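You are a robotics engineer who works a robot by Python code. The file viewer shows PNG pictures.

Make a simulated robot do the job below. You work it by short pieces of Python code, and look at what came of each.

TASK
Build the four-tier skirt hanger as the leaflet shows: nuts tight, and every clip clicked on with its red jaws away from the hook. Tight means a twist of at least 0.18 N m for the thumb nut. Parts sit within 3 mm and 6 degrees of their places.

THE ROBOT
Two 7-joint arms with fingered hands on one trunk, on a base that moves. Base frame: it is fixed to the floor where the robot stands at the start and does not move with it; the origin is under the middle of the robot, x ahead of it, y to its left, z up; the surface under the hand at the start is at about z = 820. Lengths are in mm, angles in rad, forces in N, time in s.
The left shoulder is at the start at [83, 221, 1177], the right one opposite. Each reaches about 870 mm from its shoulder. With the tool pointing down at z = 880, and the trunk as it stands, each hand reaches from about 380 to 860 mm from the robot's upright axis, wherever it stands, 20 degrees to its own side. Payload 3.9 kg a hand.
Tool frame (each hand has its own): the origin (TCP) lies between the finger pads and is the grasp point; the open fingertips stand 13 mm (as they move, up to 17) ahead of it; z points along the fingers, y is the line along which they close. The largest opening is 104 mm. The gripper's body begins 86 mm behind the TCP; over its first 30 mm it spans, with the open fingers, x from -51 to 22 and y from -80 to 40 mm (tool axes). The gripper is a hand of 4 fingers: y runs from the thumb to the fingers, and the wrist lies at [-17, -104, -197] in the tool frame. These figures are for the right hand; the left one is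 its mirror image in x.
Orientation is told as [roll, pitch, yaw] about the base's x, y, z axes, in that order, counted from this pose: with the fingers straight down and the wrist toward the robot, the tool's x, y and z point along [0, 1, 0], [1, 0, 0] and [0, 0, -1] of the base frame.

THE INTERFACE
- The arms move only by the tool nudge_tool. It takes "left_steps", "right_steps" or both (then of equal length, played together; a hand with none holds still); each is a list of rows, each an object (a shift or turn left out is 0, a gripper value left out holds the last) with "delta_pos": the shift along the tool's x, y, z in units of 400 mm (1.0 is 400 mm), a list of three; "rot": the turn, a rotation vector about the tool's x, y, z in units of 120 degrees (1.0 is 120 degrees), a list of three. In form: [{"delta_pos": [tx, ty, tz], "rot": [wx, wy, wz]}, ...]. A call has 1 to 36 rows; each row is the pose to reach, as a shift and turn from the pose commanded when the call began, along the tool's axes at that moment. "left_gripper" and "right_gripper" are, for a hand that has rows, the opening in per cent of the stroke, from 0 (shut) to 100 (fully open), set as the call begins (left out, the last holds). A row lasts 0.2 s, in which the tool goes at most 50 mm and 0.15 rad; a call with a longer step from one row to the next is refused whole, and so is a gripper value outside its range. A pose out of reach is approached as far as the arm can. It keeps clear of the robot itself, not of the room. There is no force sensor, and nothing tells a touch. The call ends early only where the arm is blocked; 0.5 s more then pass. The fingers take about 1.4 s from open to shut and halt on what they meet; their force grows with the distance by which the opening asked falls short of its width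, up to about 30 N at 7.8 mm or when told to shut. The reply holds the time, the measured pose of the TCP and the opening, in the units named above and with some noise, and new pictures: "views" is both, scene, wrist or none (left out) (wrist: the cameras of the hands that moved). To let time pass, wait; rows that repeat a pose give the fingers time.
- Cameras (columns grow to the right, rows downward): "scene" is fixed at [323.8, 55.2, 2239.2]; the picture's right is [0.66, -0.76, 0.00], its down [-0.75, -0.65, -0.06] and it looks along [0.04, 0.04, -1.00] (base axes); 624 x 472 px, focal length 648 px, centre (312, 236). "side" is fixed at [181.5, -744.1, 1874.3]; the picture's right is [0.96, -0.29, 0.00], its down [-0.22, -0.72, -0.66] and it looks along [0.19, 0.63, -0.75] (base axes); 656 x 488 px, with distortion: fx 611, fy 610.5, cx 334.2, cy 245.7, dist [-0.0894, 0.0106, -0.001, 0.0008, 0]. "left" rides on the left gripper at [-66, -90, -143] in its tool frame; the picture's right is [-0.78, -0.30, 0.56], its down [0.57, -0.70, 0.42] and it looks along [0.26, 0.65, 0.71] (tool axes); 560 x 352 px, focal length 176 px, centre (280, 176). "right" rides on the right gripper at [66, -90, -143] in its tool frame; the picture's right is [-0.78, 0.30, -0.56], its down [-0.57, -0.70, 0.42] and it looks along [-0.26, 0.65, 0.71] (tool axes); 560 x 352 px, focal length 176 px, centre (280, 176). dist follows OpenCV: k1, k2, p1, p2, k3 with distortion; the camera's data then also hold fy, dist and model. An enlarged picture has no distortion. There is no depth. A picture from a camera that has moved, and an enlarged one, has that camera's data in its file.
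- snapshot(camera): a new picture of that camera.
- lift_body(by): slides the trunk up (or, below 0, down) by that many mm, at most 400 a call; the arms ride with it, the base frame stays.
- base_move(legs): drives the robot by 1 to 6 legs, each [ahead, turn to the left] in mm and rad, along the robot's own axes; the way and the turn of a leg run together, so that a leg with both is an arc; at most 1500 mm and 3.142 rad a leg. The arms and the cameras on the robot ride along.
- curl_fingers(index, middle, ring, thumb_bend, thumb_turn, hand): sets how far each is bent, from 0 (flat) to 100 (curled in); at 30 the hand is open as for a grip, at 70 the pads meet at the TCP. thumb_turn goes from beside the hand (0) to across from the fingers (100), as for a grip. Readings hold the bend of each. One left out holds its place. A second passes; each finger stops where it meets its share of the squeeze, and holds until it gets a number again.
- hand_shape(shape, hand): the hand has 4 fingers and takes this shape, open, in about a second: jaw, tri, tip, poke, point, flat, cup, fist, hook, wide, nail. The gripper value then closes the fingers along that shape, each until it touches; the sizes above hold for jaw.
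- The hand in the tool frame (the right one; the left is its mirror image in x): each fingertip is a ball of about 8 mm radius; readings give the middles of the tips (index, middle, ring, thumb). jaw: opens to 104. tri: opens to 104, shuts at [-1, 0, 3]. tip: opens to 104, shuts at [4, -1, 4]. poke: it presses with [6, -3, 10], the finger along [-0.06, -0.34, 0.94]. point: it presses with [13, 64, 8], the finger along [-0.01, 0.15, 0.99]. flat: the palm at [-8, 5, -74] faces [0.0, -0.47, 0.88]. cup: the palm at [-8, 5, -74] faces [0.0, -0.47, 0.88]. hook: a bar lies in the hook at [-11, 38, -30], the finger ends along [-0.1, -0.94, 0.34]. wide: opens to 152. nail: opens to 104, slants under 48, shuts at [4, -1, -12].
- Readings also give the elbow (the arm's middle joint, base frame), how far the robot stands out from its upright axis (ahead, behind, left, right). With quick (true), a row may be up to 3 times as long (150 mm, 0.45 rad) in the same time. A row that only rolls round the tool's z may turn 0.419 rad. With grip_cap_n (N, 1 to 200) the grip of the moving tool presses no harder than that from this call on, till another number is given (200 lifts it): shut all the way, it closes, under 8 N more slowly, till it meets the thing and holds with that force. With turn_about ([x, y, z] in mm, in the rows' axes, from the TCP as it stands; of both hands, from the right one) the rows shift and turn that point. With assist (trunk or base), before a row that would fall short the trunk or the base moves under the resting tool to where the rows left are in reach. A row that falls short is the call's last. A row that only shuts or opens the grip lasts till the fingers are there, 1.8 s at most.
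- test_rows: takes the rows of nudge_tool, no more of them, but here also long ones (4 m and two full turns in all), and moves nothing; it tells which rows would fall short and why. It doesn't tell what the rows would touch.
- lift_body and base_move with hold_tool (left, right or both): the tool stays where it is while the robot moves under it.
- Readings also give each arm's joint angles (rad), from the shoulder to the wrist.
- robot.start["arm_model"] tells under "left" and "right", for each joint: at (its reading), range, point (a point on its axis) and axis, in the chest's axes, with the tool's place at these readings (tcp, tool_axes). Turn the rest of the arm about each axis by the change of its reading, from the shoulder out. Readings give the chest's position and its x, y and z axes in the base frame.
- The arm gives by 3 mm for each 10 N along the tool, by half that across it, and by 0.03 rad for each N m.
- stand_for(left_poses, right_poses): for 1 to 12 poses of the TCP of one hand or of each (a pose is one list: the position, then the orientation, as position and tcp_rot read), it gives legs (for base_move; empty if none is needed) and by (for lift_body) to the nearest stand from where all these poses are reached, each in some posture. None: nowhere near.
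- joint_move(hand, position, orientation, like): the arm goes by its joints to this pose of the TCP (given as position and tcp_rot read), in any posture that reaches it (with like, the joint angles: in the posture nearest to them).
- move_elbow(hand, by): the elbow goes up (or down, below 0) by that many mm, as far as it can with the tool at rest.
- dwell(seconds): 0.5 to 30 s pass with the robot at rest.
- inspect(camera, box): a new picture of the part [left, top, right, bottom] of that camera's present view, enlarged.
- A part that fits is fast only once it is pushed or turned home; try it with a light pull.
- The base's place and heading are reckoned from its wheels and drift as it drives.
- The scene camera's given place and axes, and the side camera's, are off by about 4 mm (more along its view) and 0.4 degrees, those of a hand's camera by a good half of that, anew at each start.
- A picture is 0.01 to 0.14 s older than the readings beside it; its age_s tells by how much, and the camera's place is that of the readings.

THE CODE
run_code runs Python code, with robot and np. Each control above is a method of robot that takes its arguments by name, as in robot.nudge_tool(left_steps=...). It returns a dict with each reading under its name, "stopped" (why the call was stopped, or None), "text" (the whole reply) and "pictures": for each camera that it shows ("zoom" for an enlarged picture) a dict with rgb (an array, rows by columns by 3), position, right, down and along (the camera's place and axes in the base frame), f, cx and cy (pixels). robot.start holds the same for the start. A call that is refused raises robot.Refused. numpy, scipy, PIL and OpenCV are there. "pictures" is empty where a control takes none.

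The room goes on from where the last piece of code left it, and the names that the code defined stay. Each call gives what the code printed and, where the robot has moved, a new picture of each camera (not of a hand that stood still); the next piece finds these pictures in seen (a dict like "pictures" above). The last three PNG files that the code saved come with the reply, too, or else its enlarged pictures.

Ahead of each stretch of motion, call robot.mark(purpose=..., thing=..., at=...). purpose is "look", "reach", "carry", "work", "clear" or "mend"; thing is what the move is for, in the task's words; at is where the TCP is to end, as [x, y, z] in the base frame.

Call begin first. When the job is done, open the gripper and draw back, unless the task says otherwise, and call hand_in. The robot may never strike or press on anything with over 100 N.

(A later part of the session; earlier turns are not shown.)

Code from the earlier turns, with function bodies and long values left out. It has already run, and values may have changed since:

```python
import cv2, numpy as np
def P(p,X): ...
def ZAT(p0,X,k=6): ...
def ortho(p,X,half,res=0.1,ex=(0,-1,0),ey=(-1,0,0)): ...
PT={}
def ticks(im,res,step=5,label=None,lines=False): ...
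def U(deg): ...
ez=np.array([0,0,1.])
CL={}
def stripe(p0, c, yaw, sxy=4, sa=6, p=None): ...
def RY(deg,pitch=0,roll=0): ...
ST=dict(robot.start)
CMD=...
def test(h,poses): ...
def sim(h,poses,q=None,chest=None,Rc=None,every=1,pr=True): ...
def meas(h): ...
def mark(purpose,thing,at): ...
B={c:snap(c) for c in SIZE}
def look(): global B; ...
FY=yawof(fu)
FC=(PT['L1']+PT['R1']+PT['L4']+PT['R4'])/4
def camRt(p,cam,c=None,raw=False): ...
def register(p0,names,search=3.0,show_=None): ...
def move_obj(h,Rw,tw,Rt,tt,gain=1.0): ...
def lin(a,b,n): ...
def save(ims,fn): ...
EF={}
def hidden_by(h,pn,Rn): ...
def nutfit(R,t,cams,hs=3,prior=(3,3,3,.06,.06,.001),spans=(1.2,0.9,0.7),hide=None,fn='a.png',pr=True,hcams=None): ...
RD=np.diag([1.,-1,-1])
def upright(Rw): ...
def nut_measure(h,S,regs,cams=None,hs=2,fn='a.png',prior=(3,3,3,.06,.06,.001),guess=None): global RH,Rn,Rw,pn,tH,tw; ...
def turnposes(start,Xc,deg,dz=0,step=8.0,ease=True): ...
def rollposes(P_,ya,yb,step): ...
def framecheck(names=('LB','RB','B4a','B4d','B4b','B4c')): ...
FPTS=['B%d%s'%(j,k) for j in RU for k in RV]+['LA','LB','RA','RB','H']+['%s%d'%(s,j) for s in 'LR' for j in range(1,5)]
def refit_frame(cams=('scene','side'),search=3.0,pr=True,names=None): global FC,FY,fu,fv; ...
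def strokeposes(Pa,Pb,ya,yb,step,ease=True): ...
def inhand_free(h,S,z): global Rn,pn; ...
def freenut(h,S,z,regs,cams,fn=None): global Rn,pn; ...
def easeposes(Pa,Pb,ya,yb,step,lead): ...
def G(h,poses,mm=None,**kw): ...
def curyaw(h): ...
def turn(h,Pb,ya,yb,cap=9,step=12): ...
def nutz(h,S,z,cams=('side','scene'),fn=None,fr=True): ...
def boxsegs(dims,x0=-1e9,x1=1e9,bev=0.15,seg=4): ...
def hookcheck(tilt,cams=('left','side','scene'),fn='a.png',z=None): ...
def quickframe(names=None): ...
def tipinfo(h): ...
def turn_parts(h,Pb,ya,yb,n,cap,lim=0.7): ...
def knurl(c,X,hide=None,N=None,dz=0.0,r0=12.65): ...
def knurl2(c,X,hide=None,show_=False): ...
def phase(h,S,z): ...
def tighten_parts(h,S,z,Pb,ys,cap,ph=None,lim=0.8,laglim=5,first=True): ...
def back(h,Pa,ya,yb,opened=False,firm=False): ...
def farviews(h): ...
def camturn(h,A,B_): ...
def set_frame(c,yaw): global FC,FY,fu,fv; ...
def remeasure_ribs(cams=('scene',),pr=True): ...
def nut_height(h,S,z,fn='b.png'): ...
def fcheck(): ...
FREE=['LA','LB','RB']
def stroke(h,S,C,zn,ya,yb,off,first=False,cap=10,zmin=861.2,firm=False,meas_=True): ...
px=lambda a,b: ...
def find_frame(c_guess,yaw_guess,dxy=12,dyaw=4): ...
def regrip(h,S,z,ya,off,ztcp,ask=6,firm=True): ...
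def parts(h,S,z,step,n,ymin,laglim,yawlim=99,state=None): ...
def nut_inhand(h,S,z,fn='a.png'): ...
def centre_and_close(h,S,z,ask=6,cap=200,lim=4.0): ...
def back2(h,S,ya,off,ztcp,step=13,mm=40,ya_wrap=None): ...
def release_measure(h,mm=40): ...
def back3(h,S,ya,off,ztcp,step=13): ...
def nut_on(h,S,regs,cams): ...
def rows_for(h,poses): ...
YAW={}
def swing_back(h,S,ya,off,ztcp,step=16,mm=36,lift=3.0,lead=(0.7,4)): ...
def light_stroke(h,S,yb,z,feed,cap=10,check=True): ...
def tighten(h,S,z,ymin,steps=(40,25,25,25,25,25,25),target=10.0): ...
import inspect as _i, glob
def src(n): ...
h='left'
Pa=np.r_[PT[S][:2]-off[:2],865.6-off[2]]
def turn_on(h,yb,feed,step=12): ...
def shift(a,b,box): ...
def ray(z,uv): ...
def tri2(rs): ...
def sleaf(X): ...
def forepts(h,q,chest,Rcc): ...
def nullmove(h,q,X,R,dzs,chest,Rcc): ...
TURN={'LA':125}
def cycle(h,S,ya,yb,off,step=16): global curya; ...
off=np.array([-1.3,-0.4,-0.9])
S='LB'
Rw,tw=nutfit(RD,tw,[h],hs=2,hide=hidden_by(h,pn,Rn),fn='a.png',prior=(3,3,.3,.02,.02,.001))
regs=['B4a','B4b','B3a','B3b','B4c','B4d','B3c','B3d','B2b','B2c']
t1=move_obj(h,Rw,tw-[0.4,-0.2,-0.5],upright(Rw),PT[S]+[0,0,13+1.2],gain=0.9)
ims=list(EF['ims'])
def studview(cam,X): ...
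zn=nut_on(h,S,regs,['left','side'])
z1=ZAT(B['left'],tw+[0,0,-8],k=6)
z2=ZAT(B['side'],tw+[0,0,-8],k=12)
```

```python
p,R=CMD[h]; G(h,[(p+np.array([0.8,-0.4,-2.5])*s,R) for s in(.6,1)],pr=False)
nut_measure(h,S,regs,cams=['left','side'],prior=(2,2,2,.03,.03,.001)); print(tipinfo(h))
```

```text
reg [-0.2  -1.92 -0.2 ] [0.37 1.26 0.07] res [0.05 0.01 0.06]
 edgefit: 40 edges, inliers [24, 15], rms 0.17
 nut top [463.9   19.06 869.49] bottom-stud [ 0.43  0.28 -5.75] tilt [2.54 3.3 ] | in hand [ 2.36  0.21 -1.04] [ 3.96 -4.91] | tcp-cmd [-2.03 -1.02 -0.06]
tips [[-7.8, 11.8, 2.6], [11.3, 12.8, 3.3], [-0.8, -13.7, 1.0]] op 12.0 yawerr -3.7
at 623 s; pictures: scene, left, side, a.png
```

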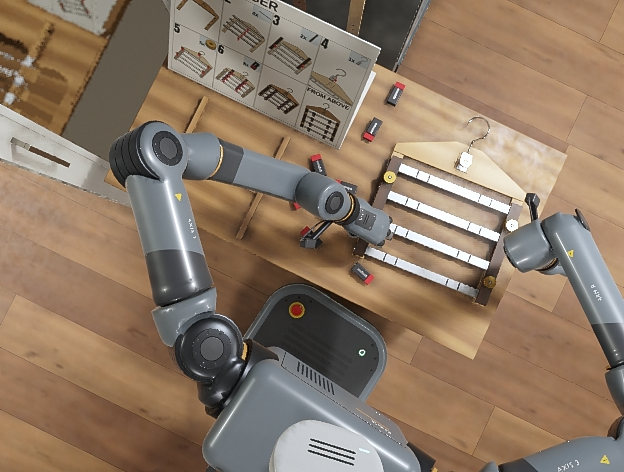

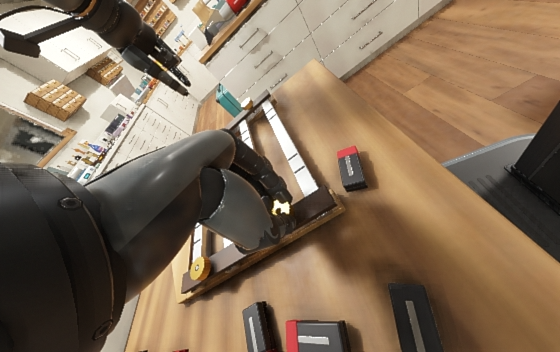

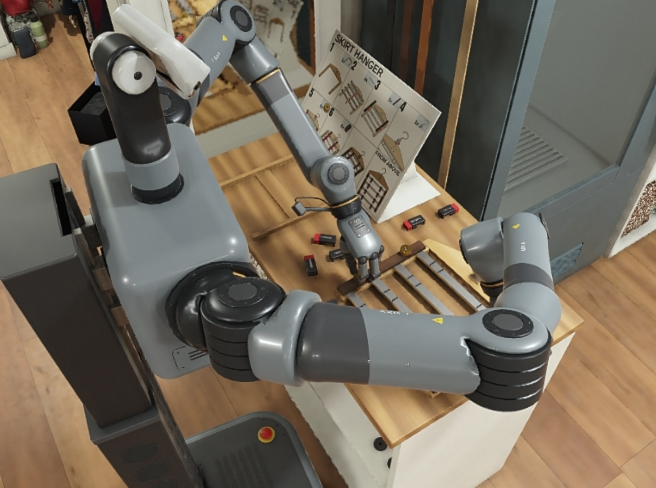

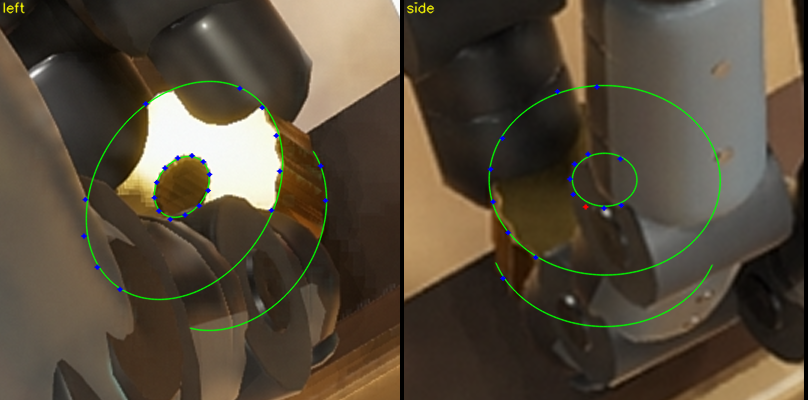

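```python
FREE.remove(S); G(h,[CMD[h]],34,pr=False)
look(); refit_frame(); pn,Rn=register(B[h],regs,3.0)
R_,t_=nutfit(RD,np.r_[PT[S][:2],866.3],['left','side'],hs=1.5,hide=hidden_by(h,pn,Rn),fn='a.png',prior=(1,1,2,.03,.03,.001)); print('free nut',t_-PT[S],t_[2],np.degrees(R_[:2,2]))
off=np.array([-1.6,-0.6,-0.7])
Pa=np.r_[PT[S][:2]-off[:2],865.6-off[2]]
for yb in(-260,-290,-320,-350): print(yb,test(h,easeposes(Pa,Pa,-70,yb,12,(0.3,1,6)))['text'][:250])
```

```text
frame moved [ 0.21 -0.13 -0.  ] inliers 21/23 now [572.3 -91.4] 19.29
 reg [ 0.05 -1.83 -0.09] [-0.18  1.77 -0.08] res [0.01 0.02 0.1 ]
 edgefit: 62 edges, inliers [35, 27], rms 0.19
free nut [ 0.46 -0.72  4.02] 866.292204568057 [ 0.22 -0.24]
-260 every row is in reach
left fingertips at the last pose, as now bent (base frame): [[469.0, 45.0, 862.0], [449.0, 42.0, 862.0], [436.0, 7.0, 921.0], [469.0, -6.0, 863.0]]
-290 every row is in reach
left fingertips at the last pose, as now bent (base frame): [[481.0, 39.0, 862.0], [462.0, 47.0, 862.0], [434.0, 23.0, 921.0], [455.0, -5.0, 863.0]]
-320 every row is in reach
left fingertips at the last pose, as now bent (base frame): [[488.0, 28.0, 862.0], [476.0, 44.0, 862.0], [440.0, 38.0, 921.0], [444.0, 3.0, 863.0]]
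-350 every row is in reach
left fingertips at the last pose, as now bent (base frame): [[489.0, 15.0, 862.0], [487.0, 35.0, 862.0], [452.0, 48.0, 921.0], [439.0, 15.0, 863.0]]
at 624 s; pictures: scene, left, side, a.png
```

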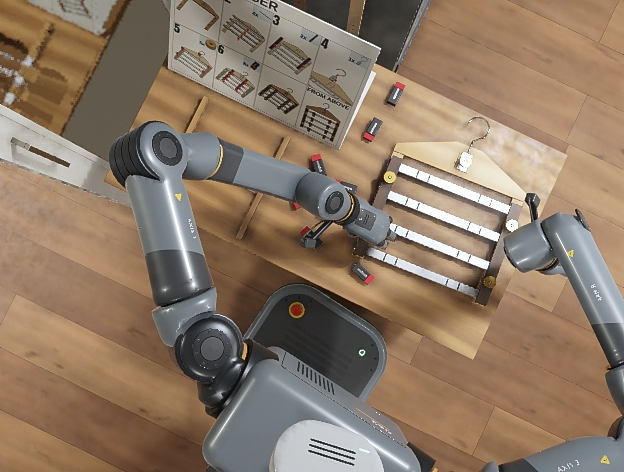

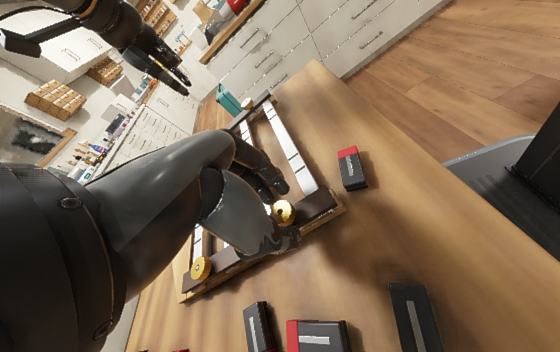

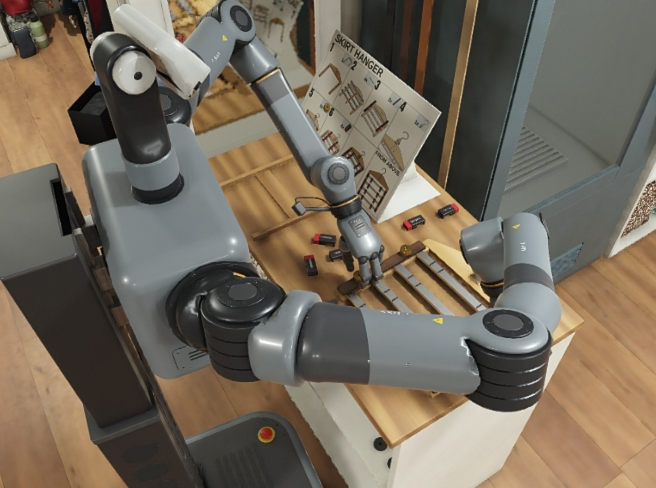

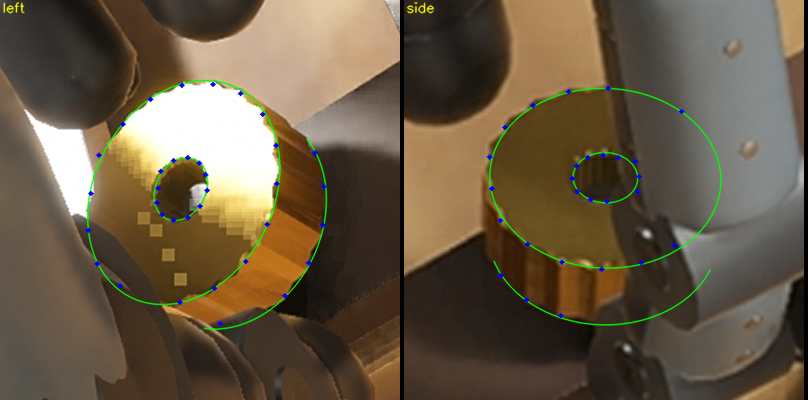

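```python
q1,w=sim(h,[(Pa,RY(y)) for y in range(-70,-360,-10)],every=4); print(w)
mark('work','thumb nut',PT[S]+[0,0,2])
G(h,lin(CMD[h],(Pa,RY(-70)),2),pr=False); YAW[h]=-70; curya=-70
light_stroke(h,S,-320,866.2,0.7); TURN[S]=250
print(ST['left_joint angles'],ST['left_elbow'])
```

```text
3 [466.  20. 866.] -100 [ 1.36  1.1  -2.01  1.79 -0.68  0.59  1.44] elbow [ 322.  329. 1271.] 
7 [466.  20. 866.] -140 [ 1.41  0.88 -1.97  1.55 -0.75  1.05  1.01] elbow [ 367.  283. 1260.] 
11 [466.  20. 866.] -180 [ 1.49  0.66 -2.    1.42 -0.92  1.35  0.61] elbow [ 402.  226. 1262.] 
15 [466.  20. 866.] 140 [ 1.59  0.52 -2.04  1.46 -1.17  1.46  0.23] elbow [ 419.  180. 1279.] 
19 [466.  20. 866.] 100 [ 1.71  0.44 -2.09  1.64 -1.48  1.41 -0.1 ] elbow [ 424.  150. 1307.] 
23 [466.  20. 866.] 60 [ 1.83  0.43 -2.16  1.9  -1.85  1.26 -0.36] elbow [ 420.  137. 1341.] 
27 [466.  20. 866.] 20 [ 1.91  0.51 -2.25  2.13 -2.34  1.06 -0.59] elbow [ 411.  153. 1367.] 
28 [466.  20. 866.] 10 [ 1.92  0.55 -2.28  2.17 -2.48  1.   -0.66] elbow [ 407.  162. 1372.] 
(0.28, 3, 28)
t=630 start [-0.3 -0.7 -0.9] [-0.  0.  0.] | end [ 1.3 -0.3 -1.1] [-1.6  0.7 -0. ] {'side': (np.float64(865.22), 22)} tips [[-7.8, 16.0, 3.0], [10.4, 15.8, 2.5], [-0.4, -18.0, 2.1]] op 20.7 yawerr -4.1
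[1.932, 0.407, -2.239, 2.018, -2.044, 1.117, -0.433] [416.4, 123.1, 1364.3]
at 630 s; pictures: scene, left, side, a.png, b.png
```

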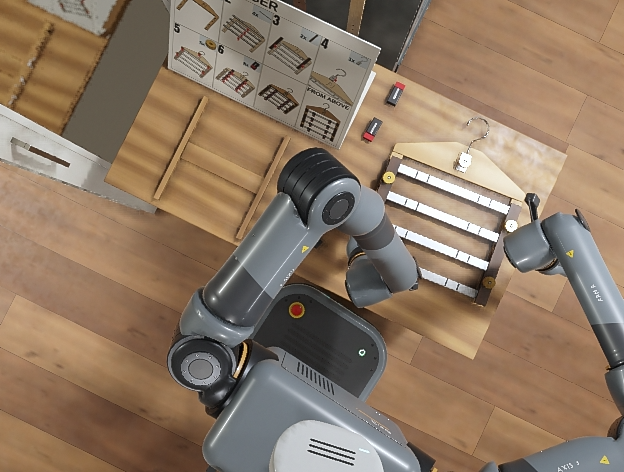

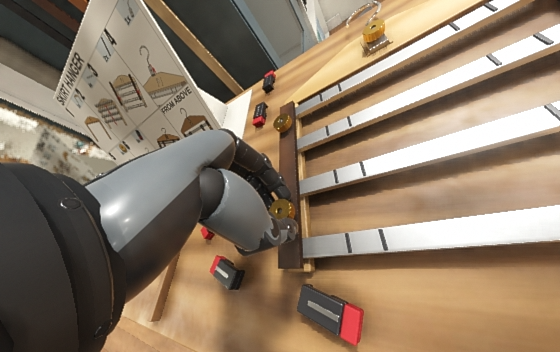

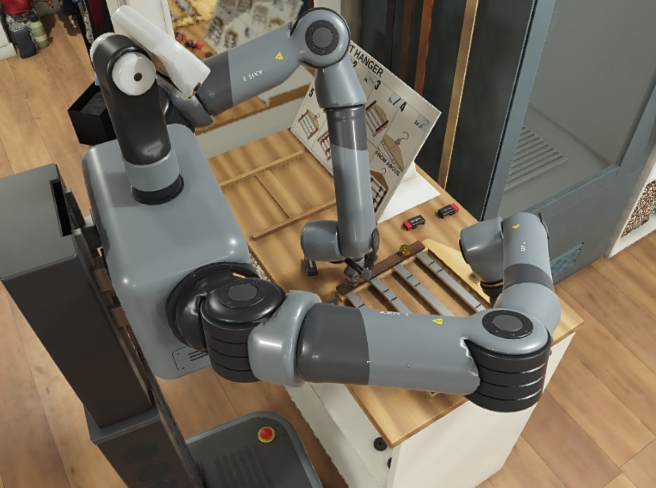

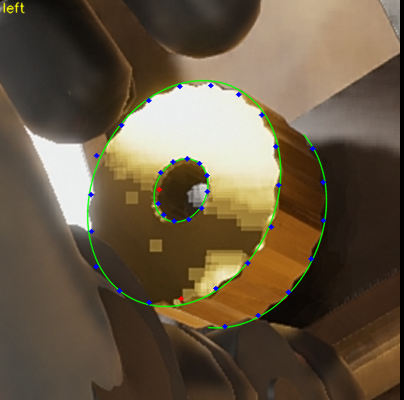

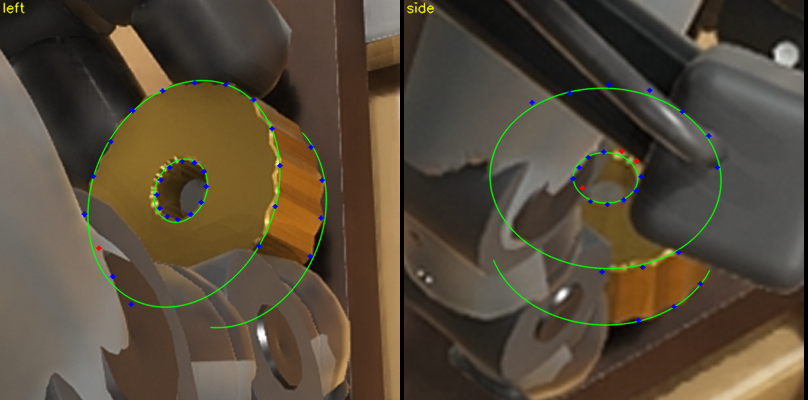

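```python
for i in range(3): cycle(h,S,-74,-320,off)
print(ST['left_joint angles'],ST['left_elbow'],FC,FY)
```

```text
t=639 start [-0.2 -0.5 -0.2] [ 0.  0. -0.] | end [1.8 1.4 0.8] [-1.9  1.8 -0.3] {'side': (np.float64(864.74), 23)} tips [[-7.6, 17.2, 3.5], [11.1, 16.7, 2.9], [1.4, -18.1, 1.4]] op 20.8 yawerr -1.1
  turned 496 expect top 864.87
t=648 start [1.6 0.7 2. ] [0. 0. 0.] | end [-0.2  0.  -0.3] [-0.  0.  0.] {'side': (np.float64(863.9), 21), 'tip': np.float64(863.73)} tips [[-7.3, 17.8, 4.0], [11.5, 14.9, 2.4], [-0.1, -19.4, 2.1]] op 20.8 yawerr -5.1
  turned 742 expect top 864.19
t=658 start [0.1 0.5 1.6] [-0. -0. -0.] | end [-0.2 -0.3 -1.2] [-0.5  0.1  0. ] {'side': (np.float64(863.05), 20), 'tip': np.float64(863.43)} tips [[-8.3, 17.1, 4.7], [10.7, 15.3, 3.4], [-1.1, -18.1, 3.4]] op 18.5 yawerr -6.1
  turned 988 expect top 863.51
[1.899, 0.461, -2.208, 2.044, -2.075, 1.164, -0.457] [416.5, 139.7, 1357.1] [568.28 -88.82 832.77] 19.024574761439588
at 658 s; pictures: scene, left, side, a.png, b.png
```

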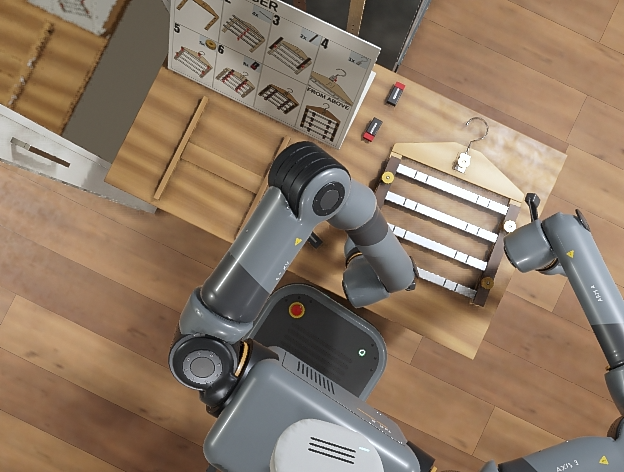

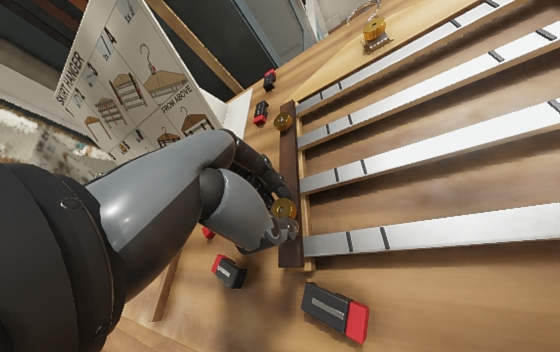

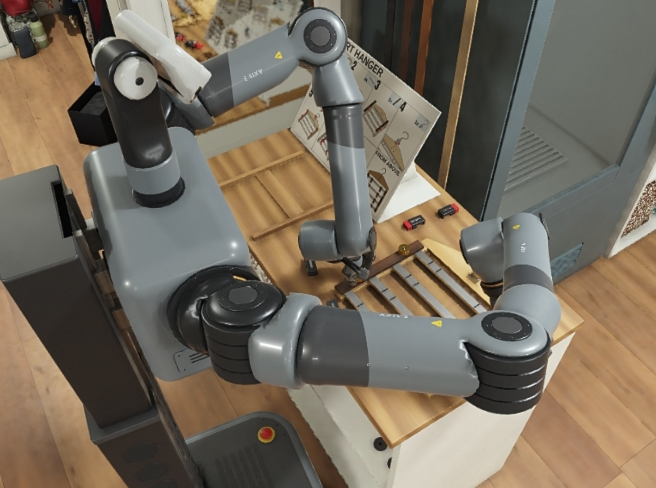

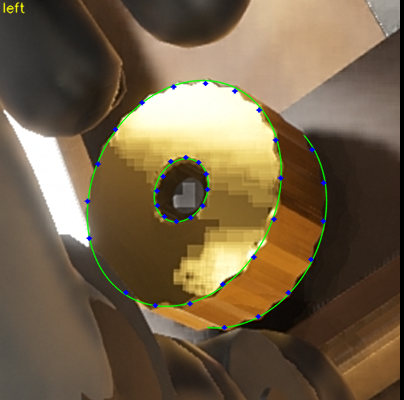

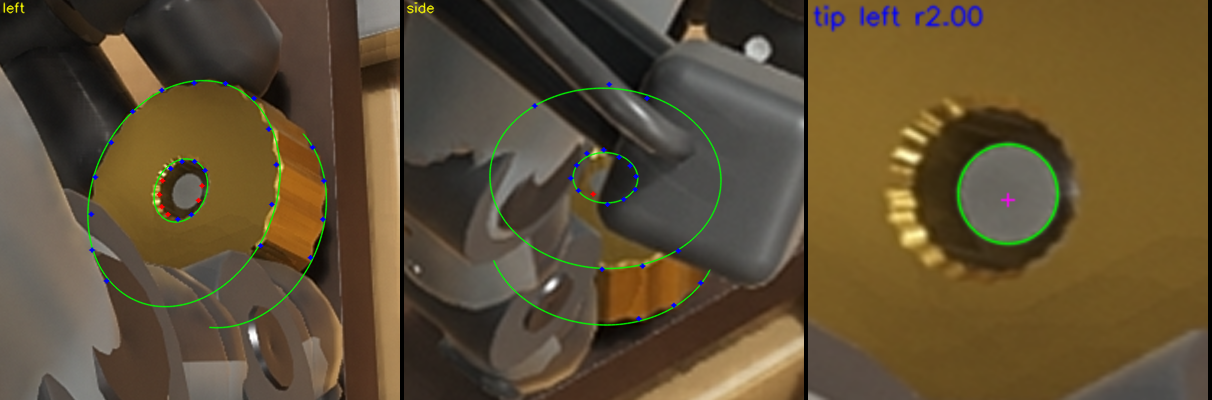

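```python
off=np.array([-2.1,-0.4,-0.7])
for i in range(2): cycle(h,S,-74,-320,off)
swing_back(h,S,-85,off,861.4,lift=3)
centre_and_close(h,S,862.0)
```

```text
t=667 start [ 1.2 -0.7  0.6] [-0.  0. -0.] | end [ 0.3 -0.2 -0.6] [-0. -0.  0.] {'side': (np.float64(862.65), 21), 'tip': np.float64(862.67)} tips [[-8.7, 17.2, 4.2], [10.8, 15.5, 3.3], [-0.2, -18.5, 3.4]] op 19.1 yawerr -4.1
  turned 1234 expect top 862.82
t=676 start [ 0.6 -0.1  0.8] [-0.  0.  0.] | end [0.7 0.6 0.2] [-0.5  0.8 -0.2] {'side': (np.float64(861.81), 20), 'tip': np.float64(861.8)} tips [[-7.8, 17.2, 3.9], [10.8, 16.6, 3.0], [-0.7, -18.4, 3.1]] op 19.9 yawerr -5.1
  turned 1480 expect top 862.14
 frame moved [-0.03 -0.02 -0.  ] inliers 22/23 now [567.8 -88. ] 18.87
 in hand [-0.7 -0.1 -0.4] [36]
 closed tips [[-7.7, 18.4, 3.5], [11.0, 16.0, 2.9], [1.0, -16.1, 2.5]] op 17.7 yawerr -2.5
at 682 s; pictures: scene, left, side, b.png, a.png
```

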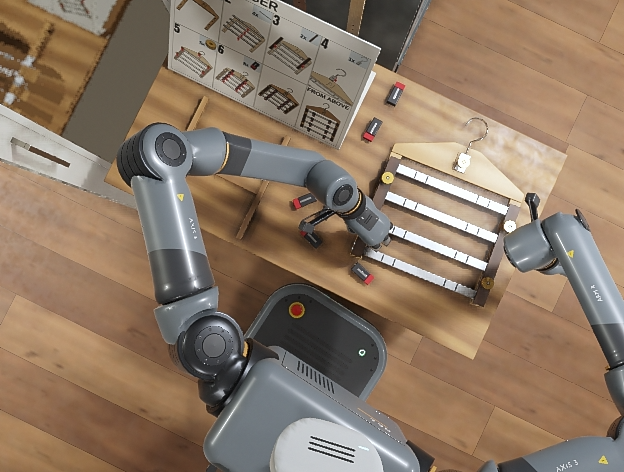

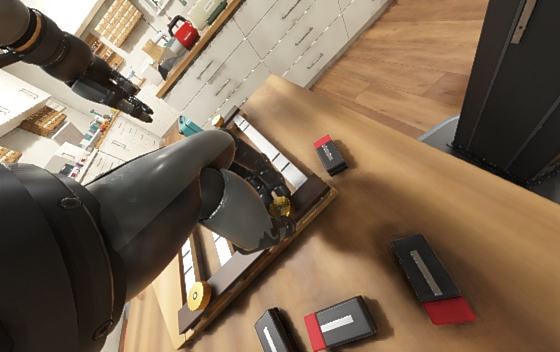

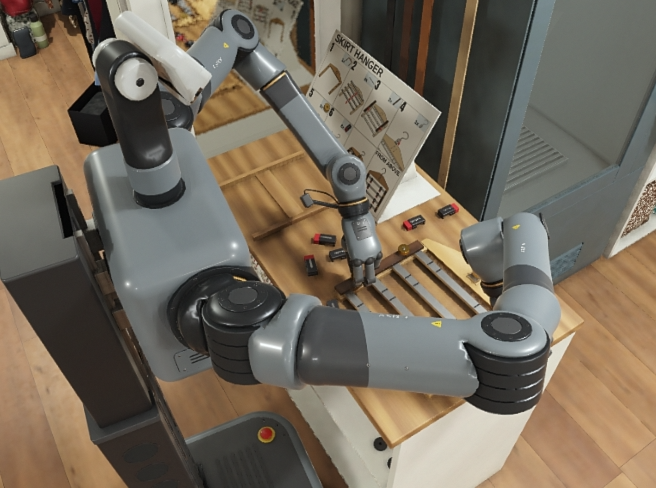

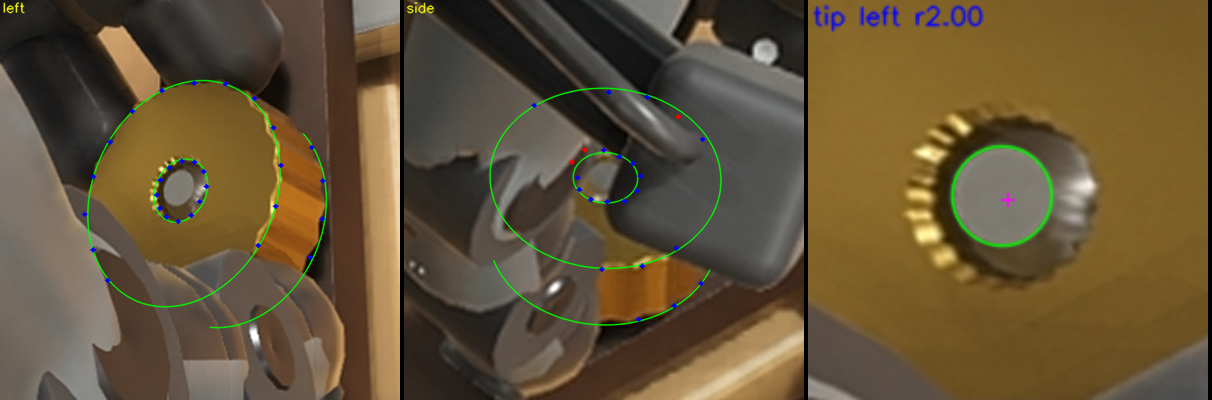

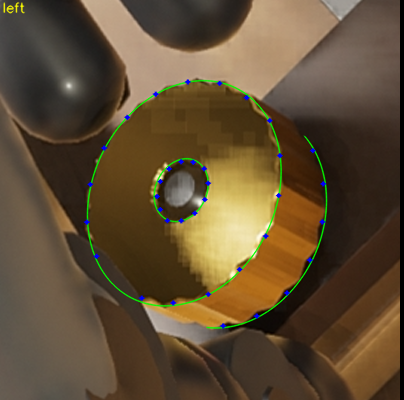

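```python
res=tighten(h,S,861.9,-300,steps=(30,25,25,25,25,25,25)); print(res)
save([cv2.resize(B['scene']['rgb'],(624,472))],'a.png')
```

```text
yaw -115 frame [-0.22 -1.62  0.48] knurl (1.0, 0.068) lag 0.0 ye -2.9 in hand [ 0.8  2.4 -0.1] tips [[-7.5, 17.4, 3.8], [11.0, 16.0, 2.9], [1.0, -16.1, 2.5]] op 16.7 yawerr -2.9
  yaw -140 frame [-1.05  0.81 -0.06] knurl (14.7, 0.08) lag 2.8 ye -0.3 in hand [ 0.2  1.7 -0.6] tips [[-7.5, 17.4, 3.8], [11.0, 16.0, 2.9], [0.3, -17.3, 1.5]] op 17.8 yawerr -0.5
  yaw -152 frame [-0.52  0.84 -0.15] knurl (5.0, 0.088) lag 2.4 ye 1.7 in hand [-0.4  1.2 -1. ] tips [[-8.4, 16.3, 4.4], [11.4, 15.0, 2.9], [0.0, -15.6, 2.6]] op 16.9 yawerr 0.9
  yaw -164 frame [-0.58  0.81 -0.16] knurl (10.8, 0.074) lag -0.0 ye 0.5 in hand [-0.2  1.8 -0.3] tips [[-8.4, 16.3, 4.4], [11.4, 15.0, 2.9], [0.0, -15.6, 2.6]] op 16.8 yawerr 0.3
  yaw -176 frame [-0.3  -0.2   0.07] knurl (17.6, 0.058) lag 0.7 ye 3.7 in hand [0.1 2.4 0.7] tips [[-8.0, 18.2, 3.6], [11.4, 15.0, 2.9], [0.0, -15.6, 2.6]] op 16.7 yawerr 2.8
  yaw -188 frame [-0.06  0.54 -0.21] knurl (6.4, 0.078) lag 1.0 ye 3.3 in hand [-0.7  1.4 -1.2] tips [[-8.0, 18.2, 3.6], [11.4, 15.0, 2.9], [0.0, -15.6, 2.6]] op 16.7 yawerr 3.0
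  yaw -200 frame [ 0.02  0.13 -0.09] knurl (12.4, 0.042) lag 0.1 ye 4.6 in hand [-0.6  1.7 -0.6] tips [[-8.0, 18.2, 3.6], [11.4, 15.0, 2.9], [0.0, -15.6, 2.6]] op 16.6 yawerr 4.5
  yaw -212 frame [ 0.17  0.79 -0.33] knurl (6.5, 0.04) lag 6.4 ye 11.7 in hand [-0.9  2.3  0.3] tips [[-8.0, 18.2, 3.6], [10.7, 14.2, 2.9], [-0.9, -16.1, 2.1]] op 16.5 yawerr 11.9
tight
at 691 s; pictures: scene, left, side, a.png
```

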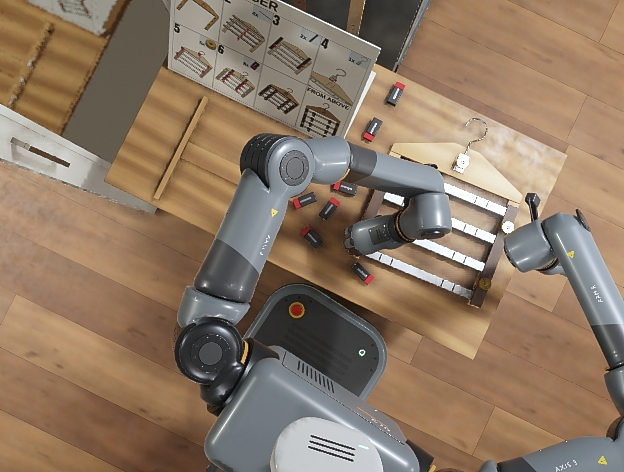

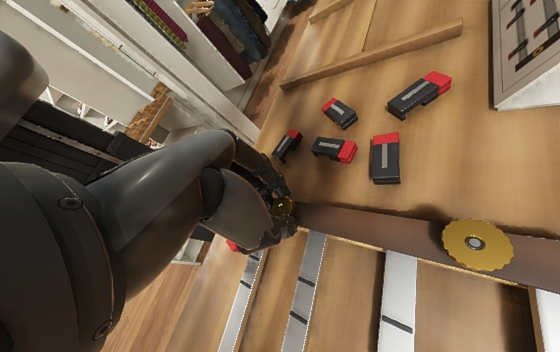

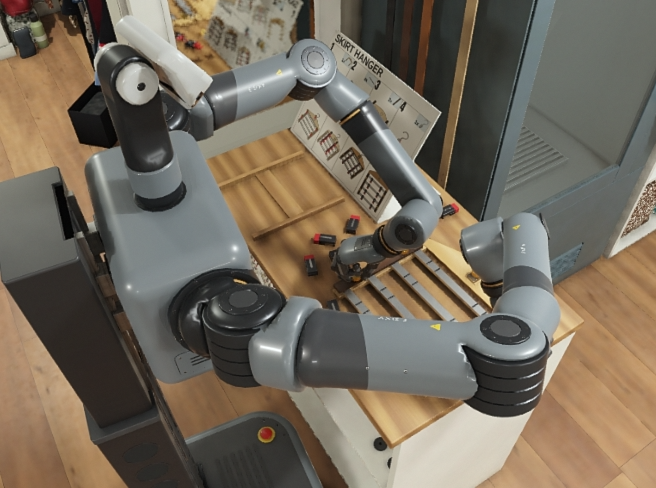

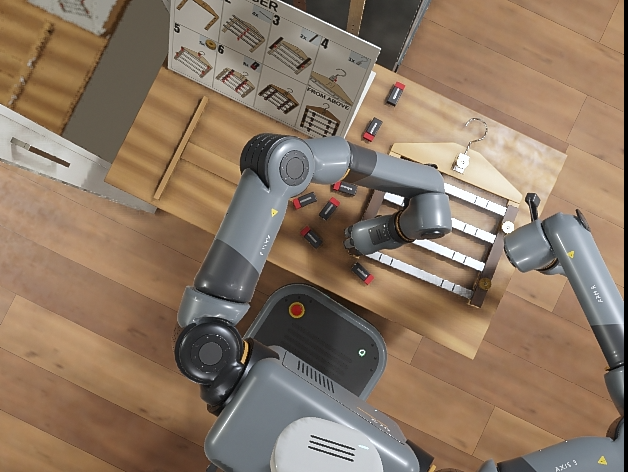

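```python
mark('clear','thumb nut',CMD[h][0])
sb=release_measure(h,38)
look(); refit_frame(); print(nut_height(h,S,861.9,'a.png')); print(np.linalg.norm(FC[:2]-[601.85,-79.91]))
```

```text
spring-back mrad [ -1.7   0.8 -23.4] (174, 0.6601012554881547) -> twist ~0.78 Nm | tips [[-8.0, 18.2, 3.6], [10.7, 14.2, 2.9], [-0.9, -16.1, 2.1]] op 16.5 yawerr 11.9 -> tips [[-8.8, 27.6, 4.2], [11.0, 27.2, 3.7], [0.4, -27.7, 2.5]] op 37.6 yawerr 0.9
 frame moved [ 0.09  0.4  -0.14] inliers 18/19 now [565.3 -85.5] 18.3
({'side': (np.float64(862.28), 27), 'tip': np.float64(861.81)}, array([-1.83,  1.83,  1.25]))
36.94395847683154
at 693 s; pictures: scene, left, side, a.png
```

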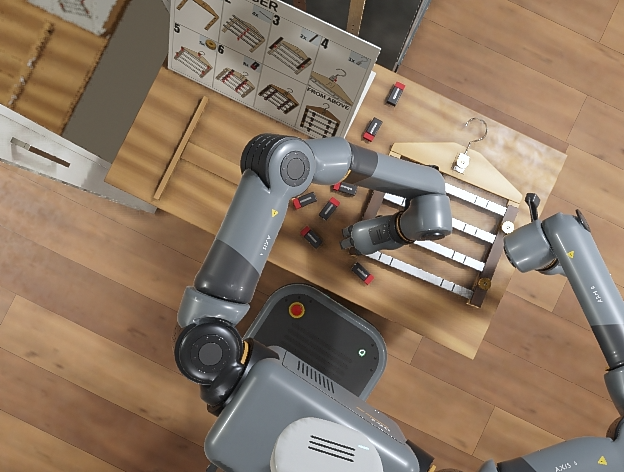

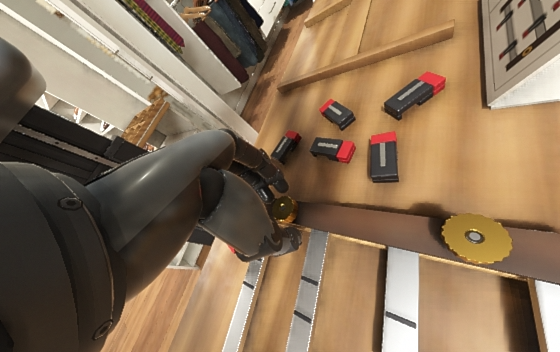

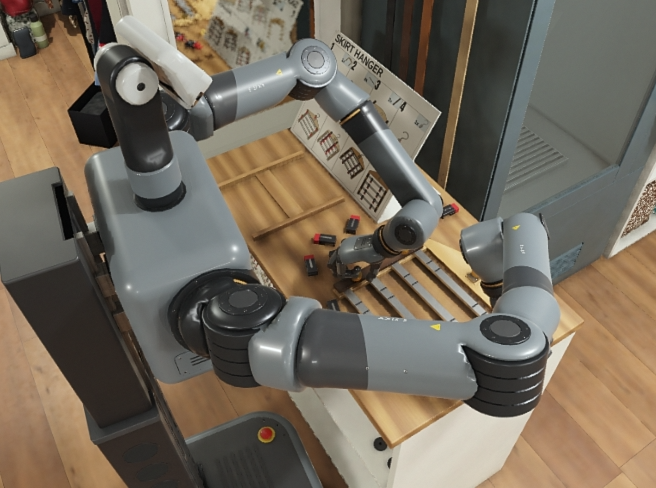

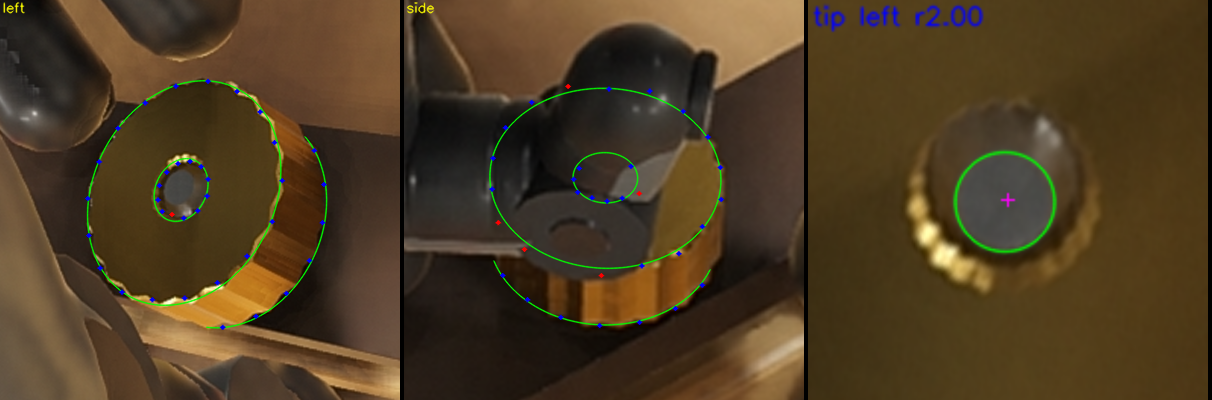

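```python
ims=[]
for k,kk in(('C3',5),('C5',6),('C7',6),('C4',5)):
    z=ZAT(B['left'],PT[k]-[0,0,6],k=kk); ims.append(z['rgb'])
save([np.vstack(ims[:2]),np.vstack(ims[2:])],'a.png')
print(CL); print({k:PT[k] for k in PT if k[0]=='C'})
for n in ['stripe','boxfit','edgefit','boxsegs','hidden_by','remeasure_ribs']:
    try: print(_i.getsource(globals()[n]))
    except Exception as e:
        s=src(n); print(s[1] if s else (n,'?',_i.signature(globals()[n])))
```

```text
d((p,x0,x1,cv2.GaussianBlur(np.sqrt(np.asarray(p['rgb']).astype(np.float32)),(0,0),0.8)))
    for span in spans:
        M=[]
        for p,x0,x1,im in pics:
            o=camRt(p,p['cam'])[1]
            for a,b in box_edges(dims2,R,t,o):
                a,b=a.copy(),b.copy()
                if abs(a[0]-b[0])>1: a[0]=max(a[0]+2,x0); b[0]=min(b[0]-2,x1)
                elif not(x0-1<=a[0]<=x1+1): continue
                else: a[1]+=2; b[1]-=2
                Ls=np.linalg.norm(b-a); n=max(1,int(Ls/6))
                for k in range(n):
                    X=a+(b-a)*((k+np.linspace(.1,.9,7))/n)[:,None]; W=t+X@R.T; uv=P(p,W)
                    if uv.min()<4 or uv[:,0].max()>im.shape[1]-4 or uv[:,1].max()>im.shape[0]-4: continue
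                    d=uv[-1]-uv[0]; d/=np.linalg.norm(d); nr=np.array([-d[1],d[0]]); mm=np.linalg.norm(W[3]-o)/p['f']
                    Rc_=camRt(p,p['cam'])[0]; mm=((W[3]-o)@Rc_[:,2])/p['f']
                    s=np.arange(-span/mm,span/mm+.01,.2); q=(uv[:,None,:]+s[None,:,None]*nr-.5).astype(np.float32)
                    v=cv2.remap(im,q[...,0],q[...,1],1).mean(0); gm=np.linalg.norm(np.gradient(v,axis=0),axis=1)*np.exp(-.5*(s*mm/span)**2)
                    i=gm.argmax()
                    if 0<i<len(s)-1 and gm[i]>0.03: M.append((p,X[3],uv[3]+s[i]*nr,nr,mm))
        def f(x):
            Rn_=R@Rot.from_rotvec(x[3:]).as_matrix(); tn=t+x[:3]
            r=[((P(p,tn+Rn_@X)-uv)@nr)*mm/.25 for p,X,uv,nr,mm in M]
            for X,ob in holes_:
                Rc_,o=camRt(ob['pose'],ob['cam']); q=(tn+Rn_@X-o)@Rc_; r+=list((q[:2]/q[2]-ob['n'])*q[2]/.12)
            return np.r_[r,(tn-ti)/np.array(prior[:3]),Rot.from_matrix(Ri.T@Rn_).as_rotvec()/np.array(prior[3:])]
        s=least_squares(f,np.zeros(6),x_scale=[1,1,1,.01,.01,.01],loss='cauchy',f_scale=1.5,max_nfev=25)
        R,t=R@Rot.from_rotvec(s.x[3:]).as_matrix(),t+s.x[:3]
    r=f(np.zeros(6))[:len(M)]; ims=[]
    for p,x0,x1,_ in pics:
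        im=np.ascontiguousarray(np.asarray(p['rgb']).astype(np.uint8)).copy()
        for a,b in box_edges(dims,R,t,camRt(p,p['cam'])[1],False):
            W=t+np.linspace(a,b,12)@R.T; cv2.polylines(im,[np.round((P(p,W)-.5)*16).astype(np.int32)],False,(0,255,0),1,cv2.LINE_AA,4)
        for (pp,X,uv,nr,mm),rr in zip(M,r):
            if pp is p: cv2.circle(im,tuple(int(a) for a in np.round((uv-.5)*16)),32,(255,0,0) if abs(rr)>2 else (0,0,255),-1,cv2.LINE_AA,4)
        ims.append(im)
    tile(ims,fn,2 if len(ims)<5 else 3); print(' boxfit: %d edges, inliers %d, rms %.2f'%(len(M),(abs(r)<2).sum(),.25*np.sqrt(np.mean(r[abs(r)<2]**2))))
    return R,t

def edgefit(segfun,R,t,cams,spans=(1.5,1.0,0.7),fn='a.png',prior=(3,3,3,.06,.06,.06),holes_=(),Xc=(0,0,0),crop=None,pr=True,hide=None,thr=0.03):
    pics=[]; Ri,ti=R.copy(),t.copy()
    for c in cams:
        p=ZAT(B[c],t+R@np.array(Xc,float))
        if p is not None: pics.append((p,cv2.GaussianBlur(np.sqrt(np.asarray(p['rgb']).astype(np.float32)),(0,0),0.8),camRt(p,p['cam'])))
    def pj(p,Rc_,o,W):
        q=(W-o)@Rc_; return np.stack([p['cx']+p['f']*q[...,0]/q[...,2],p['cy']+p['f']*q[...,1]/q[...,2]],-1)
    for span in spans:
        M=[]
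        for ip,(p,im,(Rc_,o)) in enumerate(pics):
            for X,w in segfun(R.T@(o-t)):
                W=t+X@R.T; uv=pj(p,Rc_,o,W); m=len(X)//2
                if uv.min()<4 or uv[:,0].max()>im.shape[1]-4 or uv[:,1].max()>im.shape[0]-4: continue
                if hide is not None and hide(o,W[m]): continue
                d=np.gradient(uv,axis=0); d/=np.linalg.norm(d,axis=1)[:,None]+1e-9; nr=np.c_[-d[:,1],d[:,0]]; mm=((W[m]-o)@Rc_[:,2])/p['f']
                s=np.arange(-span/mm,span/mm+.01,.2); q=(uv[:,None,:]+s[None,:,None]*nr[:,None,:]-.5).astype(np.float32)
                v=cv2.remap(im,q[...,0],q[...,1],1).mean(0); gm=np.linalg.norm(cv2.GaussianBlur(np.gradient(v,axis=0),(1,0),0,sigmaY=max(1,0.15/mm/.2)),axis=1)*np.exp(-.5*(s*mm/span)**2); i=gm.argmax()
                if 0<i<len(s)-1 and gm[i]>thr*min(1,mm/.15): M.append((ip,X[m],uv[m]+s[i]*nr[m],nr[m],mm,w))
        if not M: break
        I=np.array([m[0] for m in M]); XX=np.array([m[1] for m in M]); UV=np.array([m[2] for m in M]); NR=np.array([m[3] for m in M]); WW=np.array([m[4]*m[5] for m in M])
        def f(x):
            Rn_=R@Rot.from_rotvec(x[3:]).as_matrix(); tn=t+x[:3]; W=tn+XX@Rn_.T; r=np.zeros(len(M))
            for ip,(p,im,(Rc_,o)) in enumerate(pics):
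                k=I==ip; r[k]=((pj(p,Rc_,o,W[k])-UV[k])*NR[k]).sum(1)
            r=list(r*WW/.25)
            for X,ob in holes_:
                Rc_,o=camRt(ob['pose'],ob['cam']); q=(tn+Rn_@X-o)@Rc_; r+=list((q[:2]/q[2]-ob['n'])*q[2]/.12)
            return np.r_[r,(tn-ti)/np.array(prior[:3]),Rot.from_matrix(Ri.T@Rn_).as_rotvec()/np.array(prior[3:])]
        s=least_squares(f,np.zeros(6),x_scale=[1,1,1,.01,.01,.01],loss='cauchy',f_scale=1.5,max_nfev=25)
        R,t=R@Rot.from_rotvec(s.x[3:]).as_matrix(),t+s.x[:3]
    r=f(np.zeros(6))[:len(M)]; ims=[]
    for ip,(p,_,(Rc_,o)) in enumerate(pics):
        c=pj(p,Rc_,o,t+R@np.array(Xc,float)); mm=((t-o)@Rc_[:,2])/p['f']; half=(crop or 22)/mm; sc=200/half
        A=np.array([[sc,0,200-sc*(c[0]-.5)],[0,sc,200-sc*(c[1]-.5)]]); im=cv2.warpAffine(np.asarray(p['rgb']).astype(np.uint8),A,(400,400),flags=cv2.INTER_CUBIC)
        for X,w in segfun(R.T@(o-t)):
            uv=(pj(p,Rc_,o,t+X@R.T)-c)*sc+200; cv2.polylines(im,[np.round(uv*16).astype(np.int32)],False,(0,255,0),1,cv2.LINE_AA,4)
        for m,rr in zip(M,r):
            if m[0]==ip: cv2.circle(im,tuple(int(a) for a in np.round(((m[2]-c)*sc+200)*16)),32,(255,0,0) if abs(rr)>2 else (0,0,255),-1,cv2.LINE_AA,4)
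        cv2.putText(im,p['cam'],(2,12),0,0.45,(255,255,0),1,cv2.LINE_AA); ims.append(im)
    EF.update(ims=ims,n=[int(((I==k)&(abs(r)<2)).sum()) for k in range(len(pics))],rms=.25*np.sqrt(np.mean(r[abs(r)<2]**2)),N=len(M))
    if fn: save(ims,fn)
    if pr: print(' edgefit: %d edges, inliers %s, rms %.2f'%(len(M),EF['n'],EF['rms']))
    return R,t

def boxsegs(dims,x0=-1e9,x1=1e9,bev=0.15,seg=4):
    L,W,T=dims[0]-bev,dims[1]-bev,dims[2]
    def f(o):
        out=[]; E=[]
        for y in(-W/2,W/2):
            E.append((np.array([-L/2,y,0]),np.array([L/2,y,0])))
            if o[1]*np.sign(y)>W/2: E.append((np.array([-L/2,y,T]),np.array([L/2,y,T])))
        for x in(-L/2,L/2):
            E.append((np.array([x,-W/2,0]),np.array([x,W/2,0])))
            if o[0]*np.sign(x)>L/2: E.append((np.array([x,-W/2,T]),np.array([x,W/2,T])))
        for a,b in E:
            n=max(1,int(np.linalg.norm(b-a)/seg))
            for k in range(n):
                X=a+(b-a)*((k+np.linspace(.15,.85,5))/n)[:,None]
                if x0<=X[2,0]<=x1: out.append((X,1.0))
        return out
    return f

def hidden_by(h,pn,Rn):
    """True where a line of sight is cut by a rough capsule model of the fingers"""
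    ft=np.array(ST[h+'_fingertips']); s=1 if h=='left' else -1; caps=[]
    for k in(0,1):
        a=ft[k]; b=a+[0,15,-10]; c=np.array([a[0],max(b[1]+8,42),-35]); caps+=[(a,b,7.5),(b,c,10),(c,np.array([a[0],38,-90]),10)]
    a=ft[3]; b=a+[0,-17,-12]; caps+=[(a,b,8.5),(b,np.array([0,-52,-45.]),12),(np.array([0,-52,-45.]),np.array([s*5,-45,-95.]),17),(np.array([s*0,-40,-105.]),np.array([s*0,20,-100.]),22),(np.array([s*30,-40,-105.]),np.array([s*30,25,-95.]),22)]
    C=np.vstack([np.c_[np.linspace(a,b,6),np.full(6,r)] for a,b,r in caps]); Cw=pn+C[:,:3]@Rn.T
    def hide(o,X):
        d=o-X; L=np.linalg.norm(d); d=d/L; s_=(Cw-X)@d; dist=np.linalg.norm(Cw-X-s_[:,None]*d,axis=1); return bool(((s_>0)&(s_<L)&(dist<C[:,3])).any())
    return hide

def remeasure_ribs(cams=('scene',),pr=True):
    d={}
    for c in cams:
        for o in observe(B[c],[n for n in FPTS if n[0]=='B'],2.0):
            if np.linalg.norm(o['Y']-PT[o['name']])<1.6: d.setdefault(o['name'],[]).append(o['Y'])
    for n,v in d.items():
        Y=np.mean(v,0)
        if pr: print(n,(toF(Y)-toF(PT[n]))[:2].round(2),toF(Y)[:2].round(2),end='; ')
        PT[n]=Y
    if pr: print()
at 693 s; pictures: a.png
```

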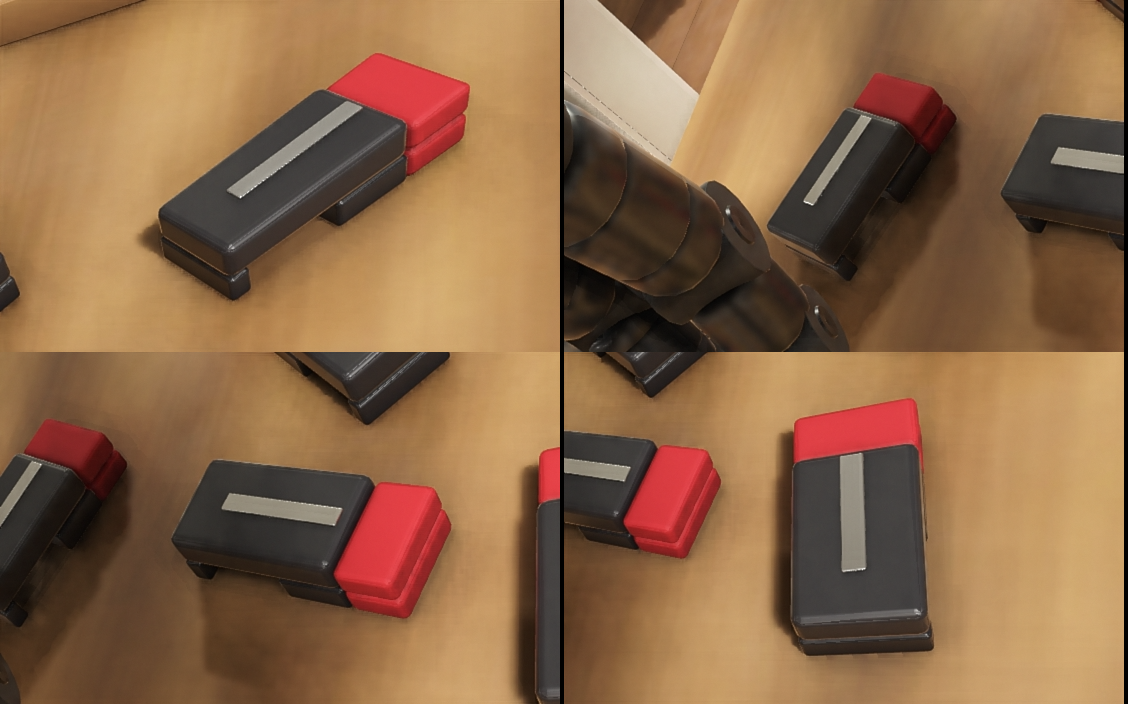

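```python
CY={('C%d'%k):float(CL[k]['yaw']) for k in CL}
pn,Rn=register(B['left'],['B4a','B4b','B3a','B3b','B2a','B2b','B1a','B1b'],3.0)
rows=[]
for k in('C3','C7','C5'):
    c,yw,im,p=stripe(B['left'],PT[k]+[0,0,0.2],CY[k],5,6); print(k,c,yw)
    e=U(yw); ey=np.cross(e,ez); o=camRt(B['left'],'left')[1]; sgn=np.sign((o-c)@ey); print('  cam rel',(o-c)@e,(o-c)@ey,(o-c)[2])
    top=ticks(ortho(p,c-[0,0,0.2],(32,17),0.1,e,ey),0.1,2.5,k)
    side=ticks(ortho(p,c+sgn*11*ey-[0,0,8.2],(32,17),0.1,e,-ez),0.1,2.5,k+' side')
    rows.append(np.hstack([top,side]))
save([np.vstack(rows)],'a.png')
```

```text
reg [-2.1  -0.95  0.18] [ 0.19 -2.26 -0.4 ] res [0.1]
C3 [508.33 194.78 837.  ] -120.84488129694225
  cam rel 108.50420186305972 -136.88757909421417 164.60036187305377
C7 [380.53 102.98 837.02] -94.53467137373646
  cam rel 56.323638047676845 -194.75477991764325 164.57721266133376
C5 [451.59 116.64 837.03] -176.8
  cam rel -113.69331981231431 -91.69636172586625 164.5724239510896
at 693 s; pictures: a.png
```

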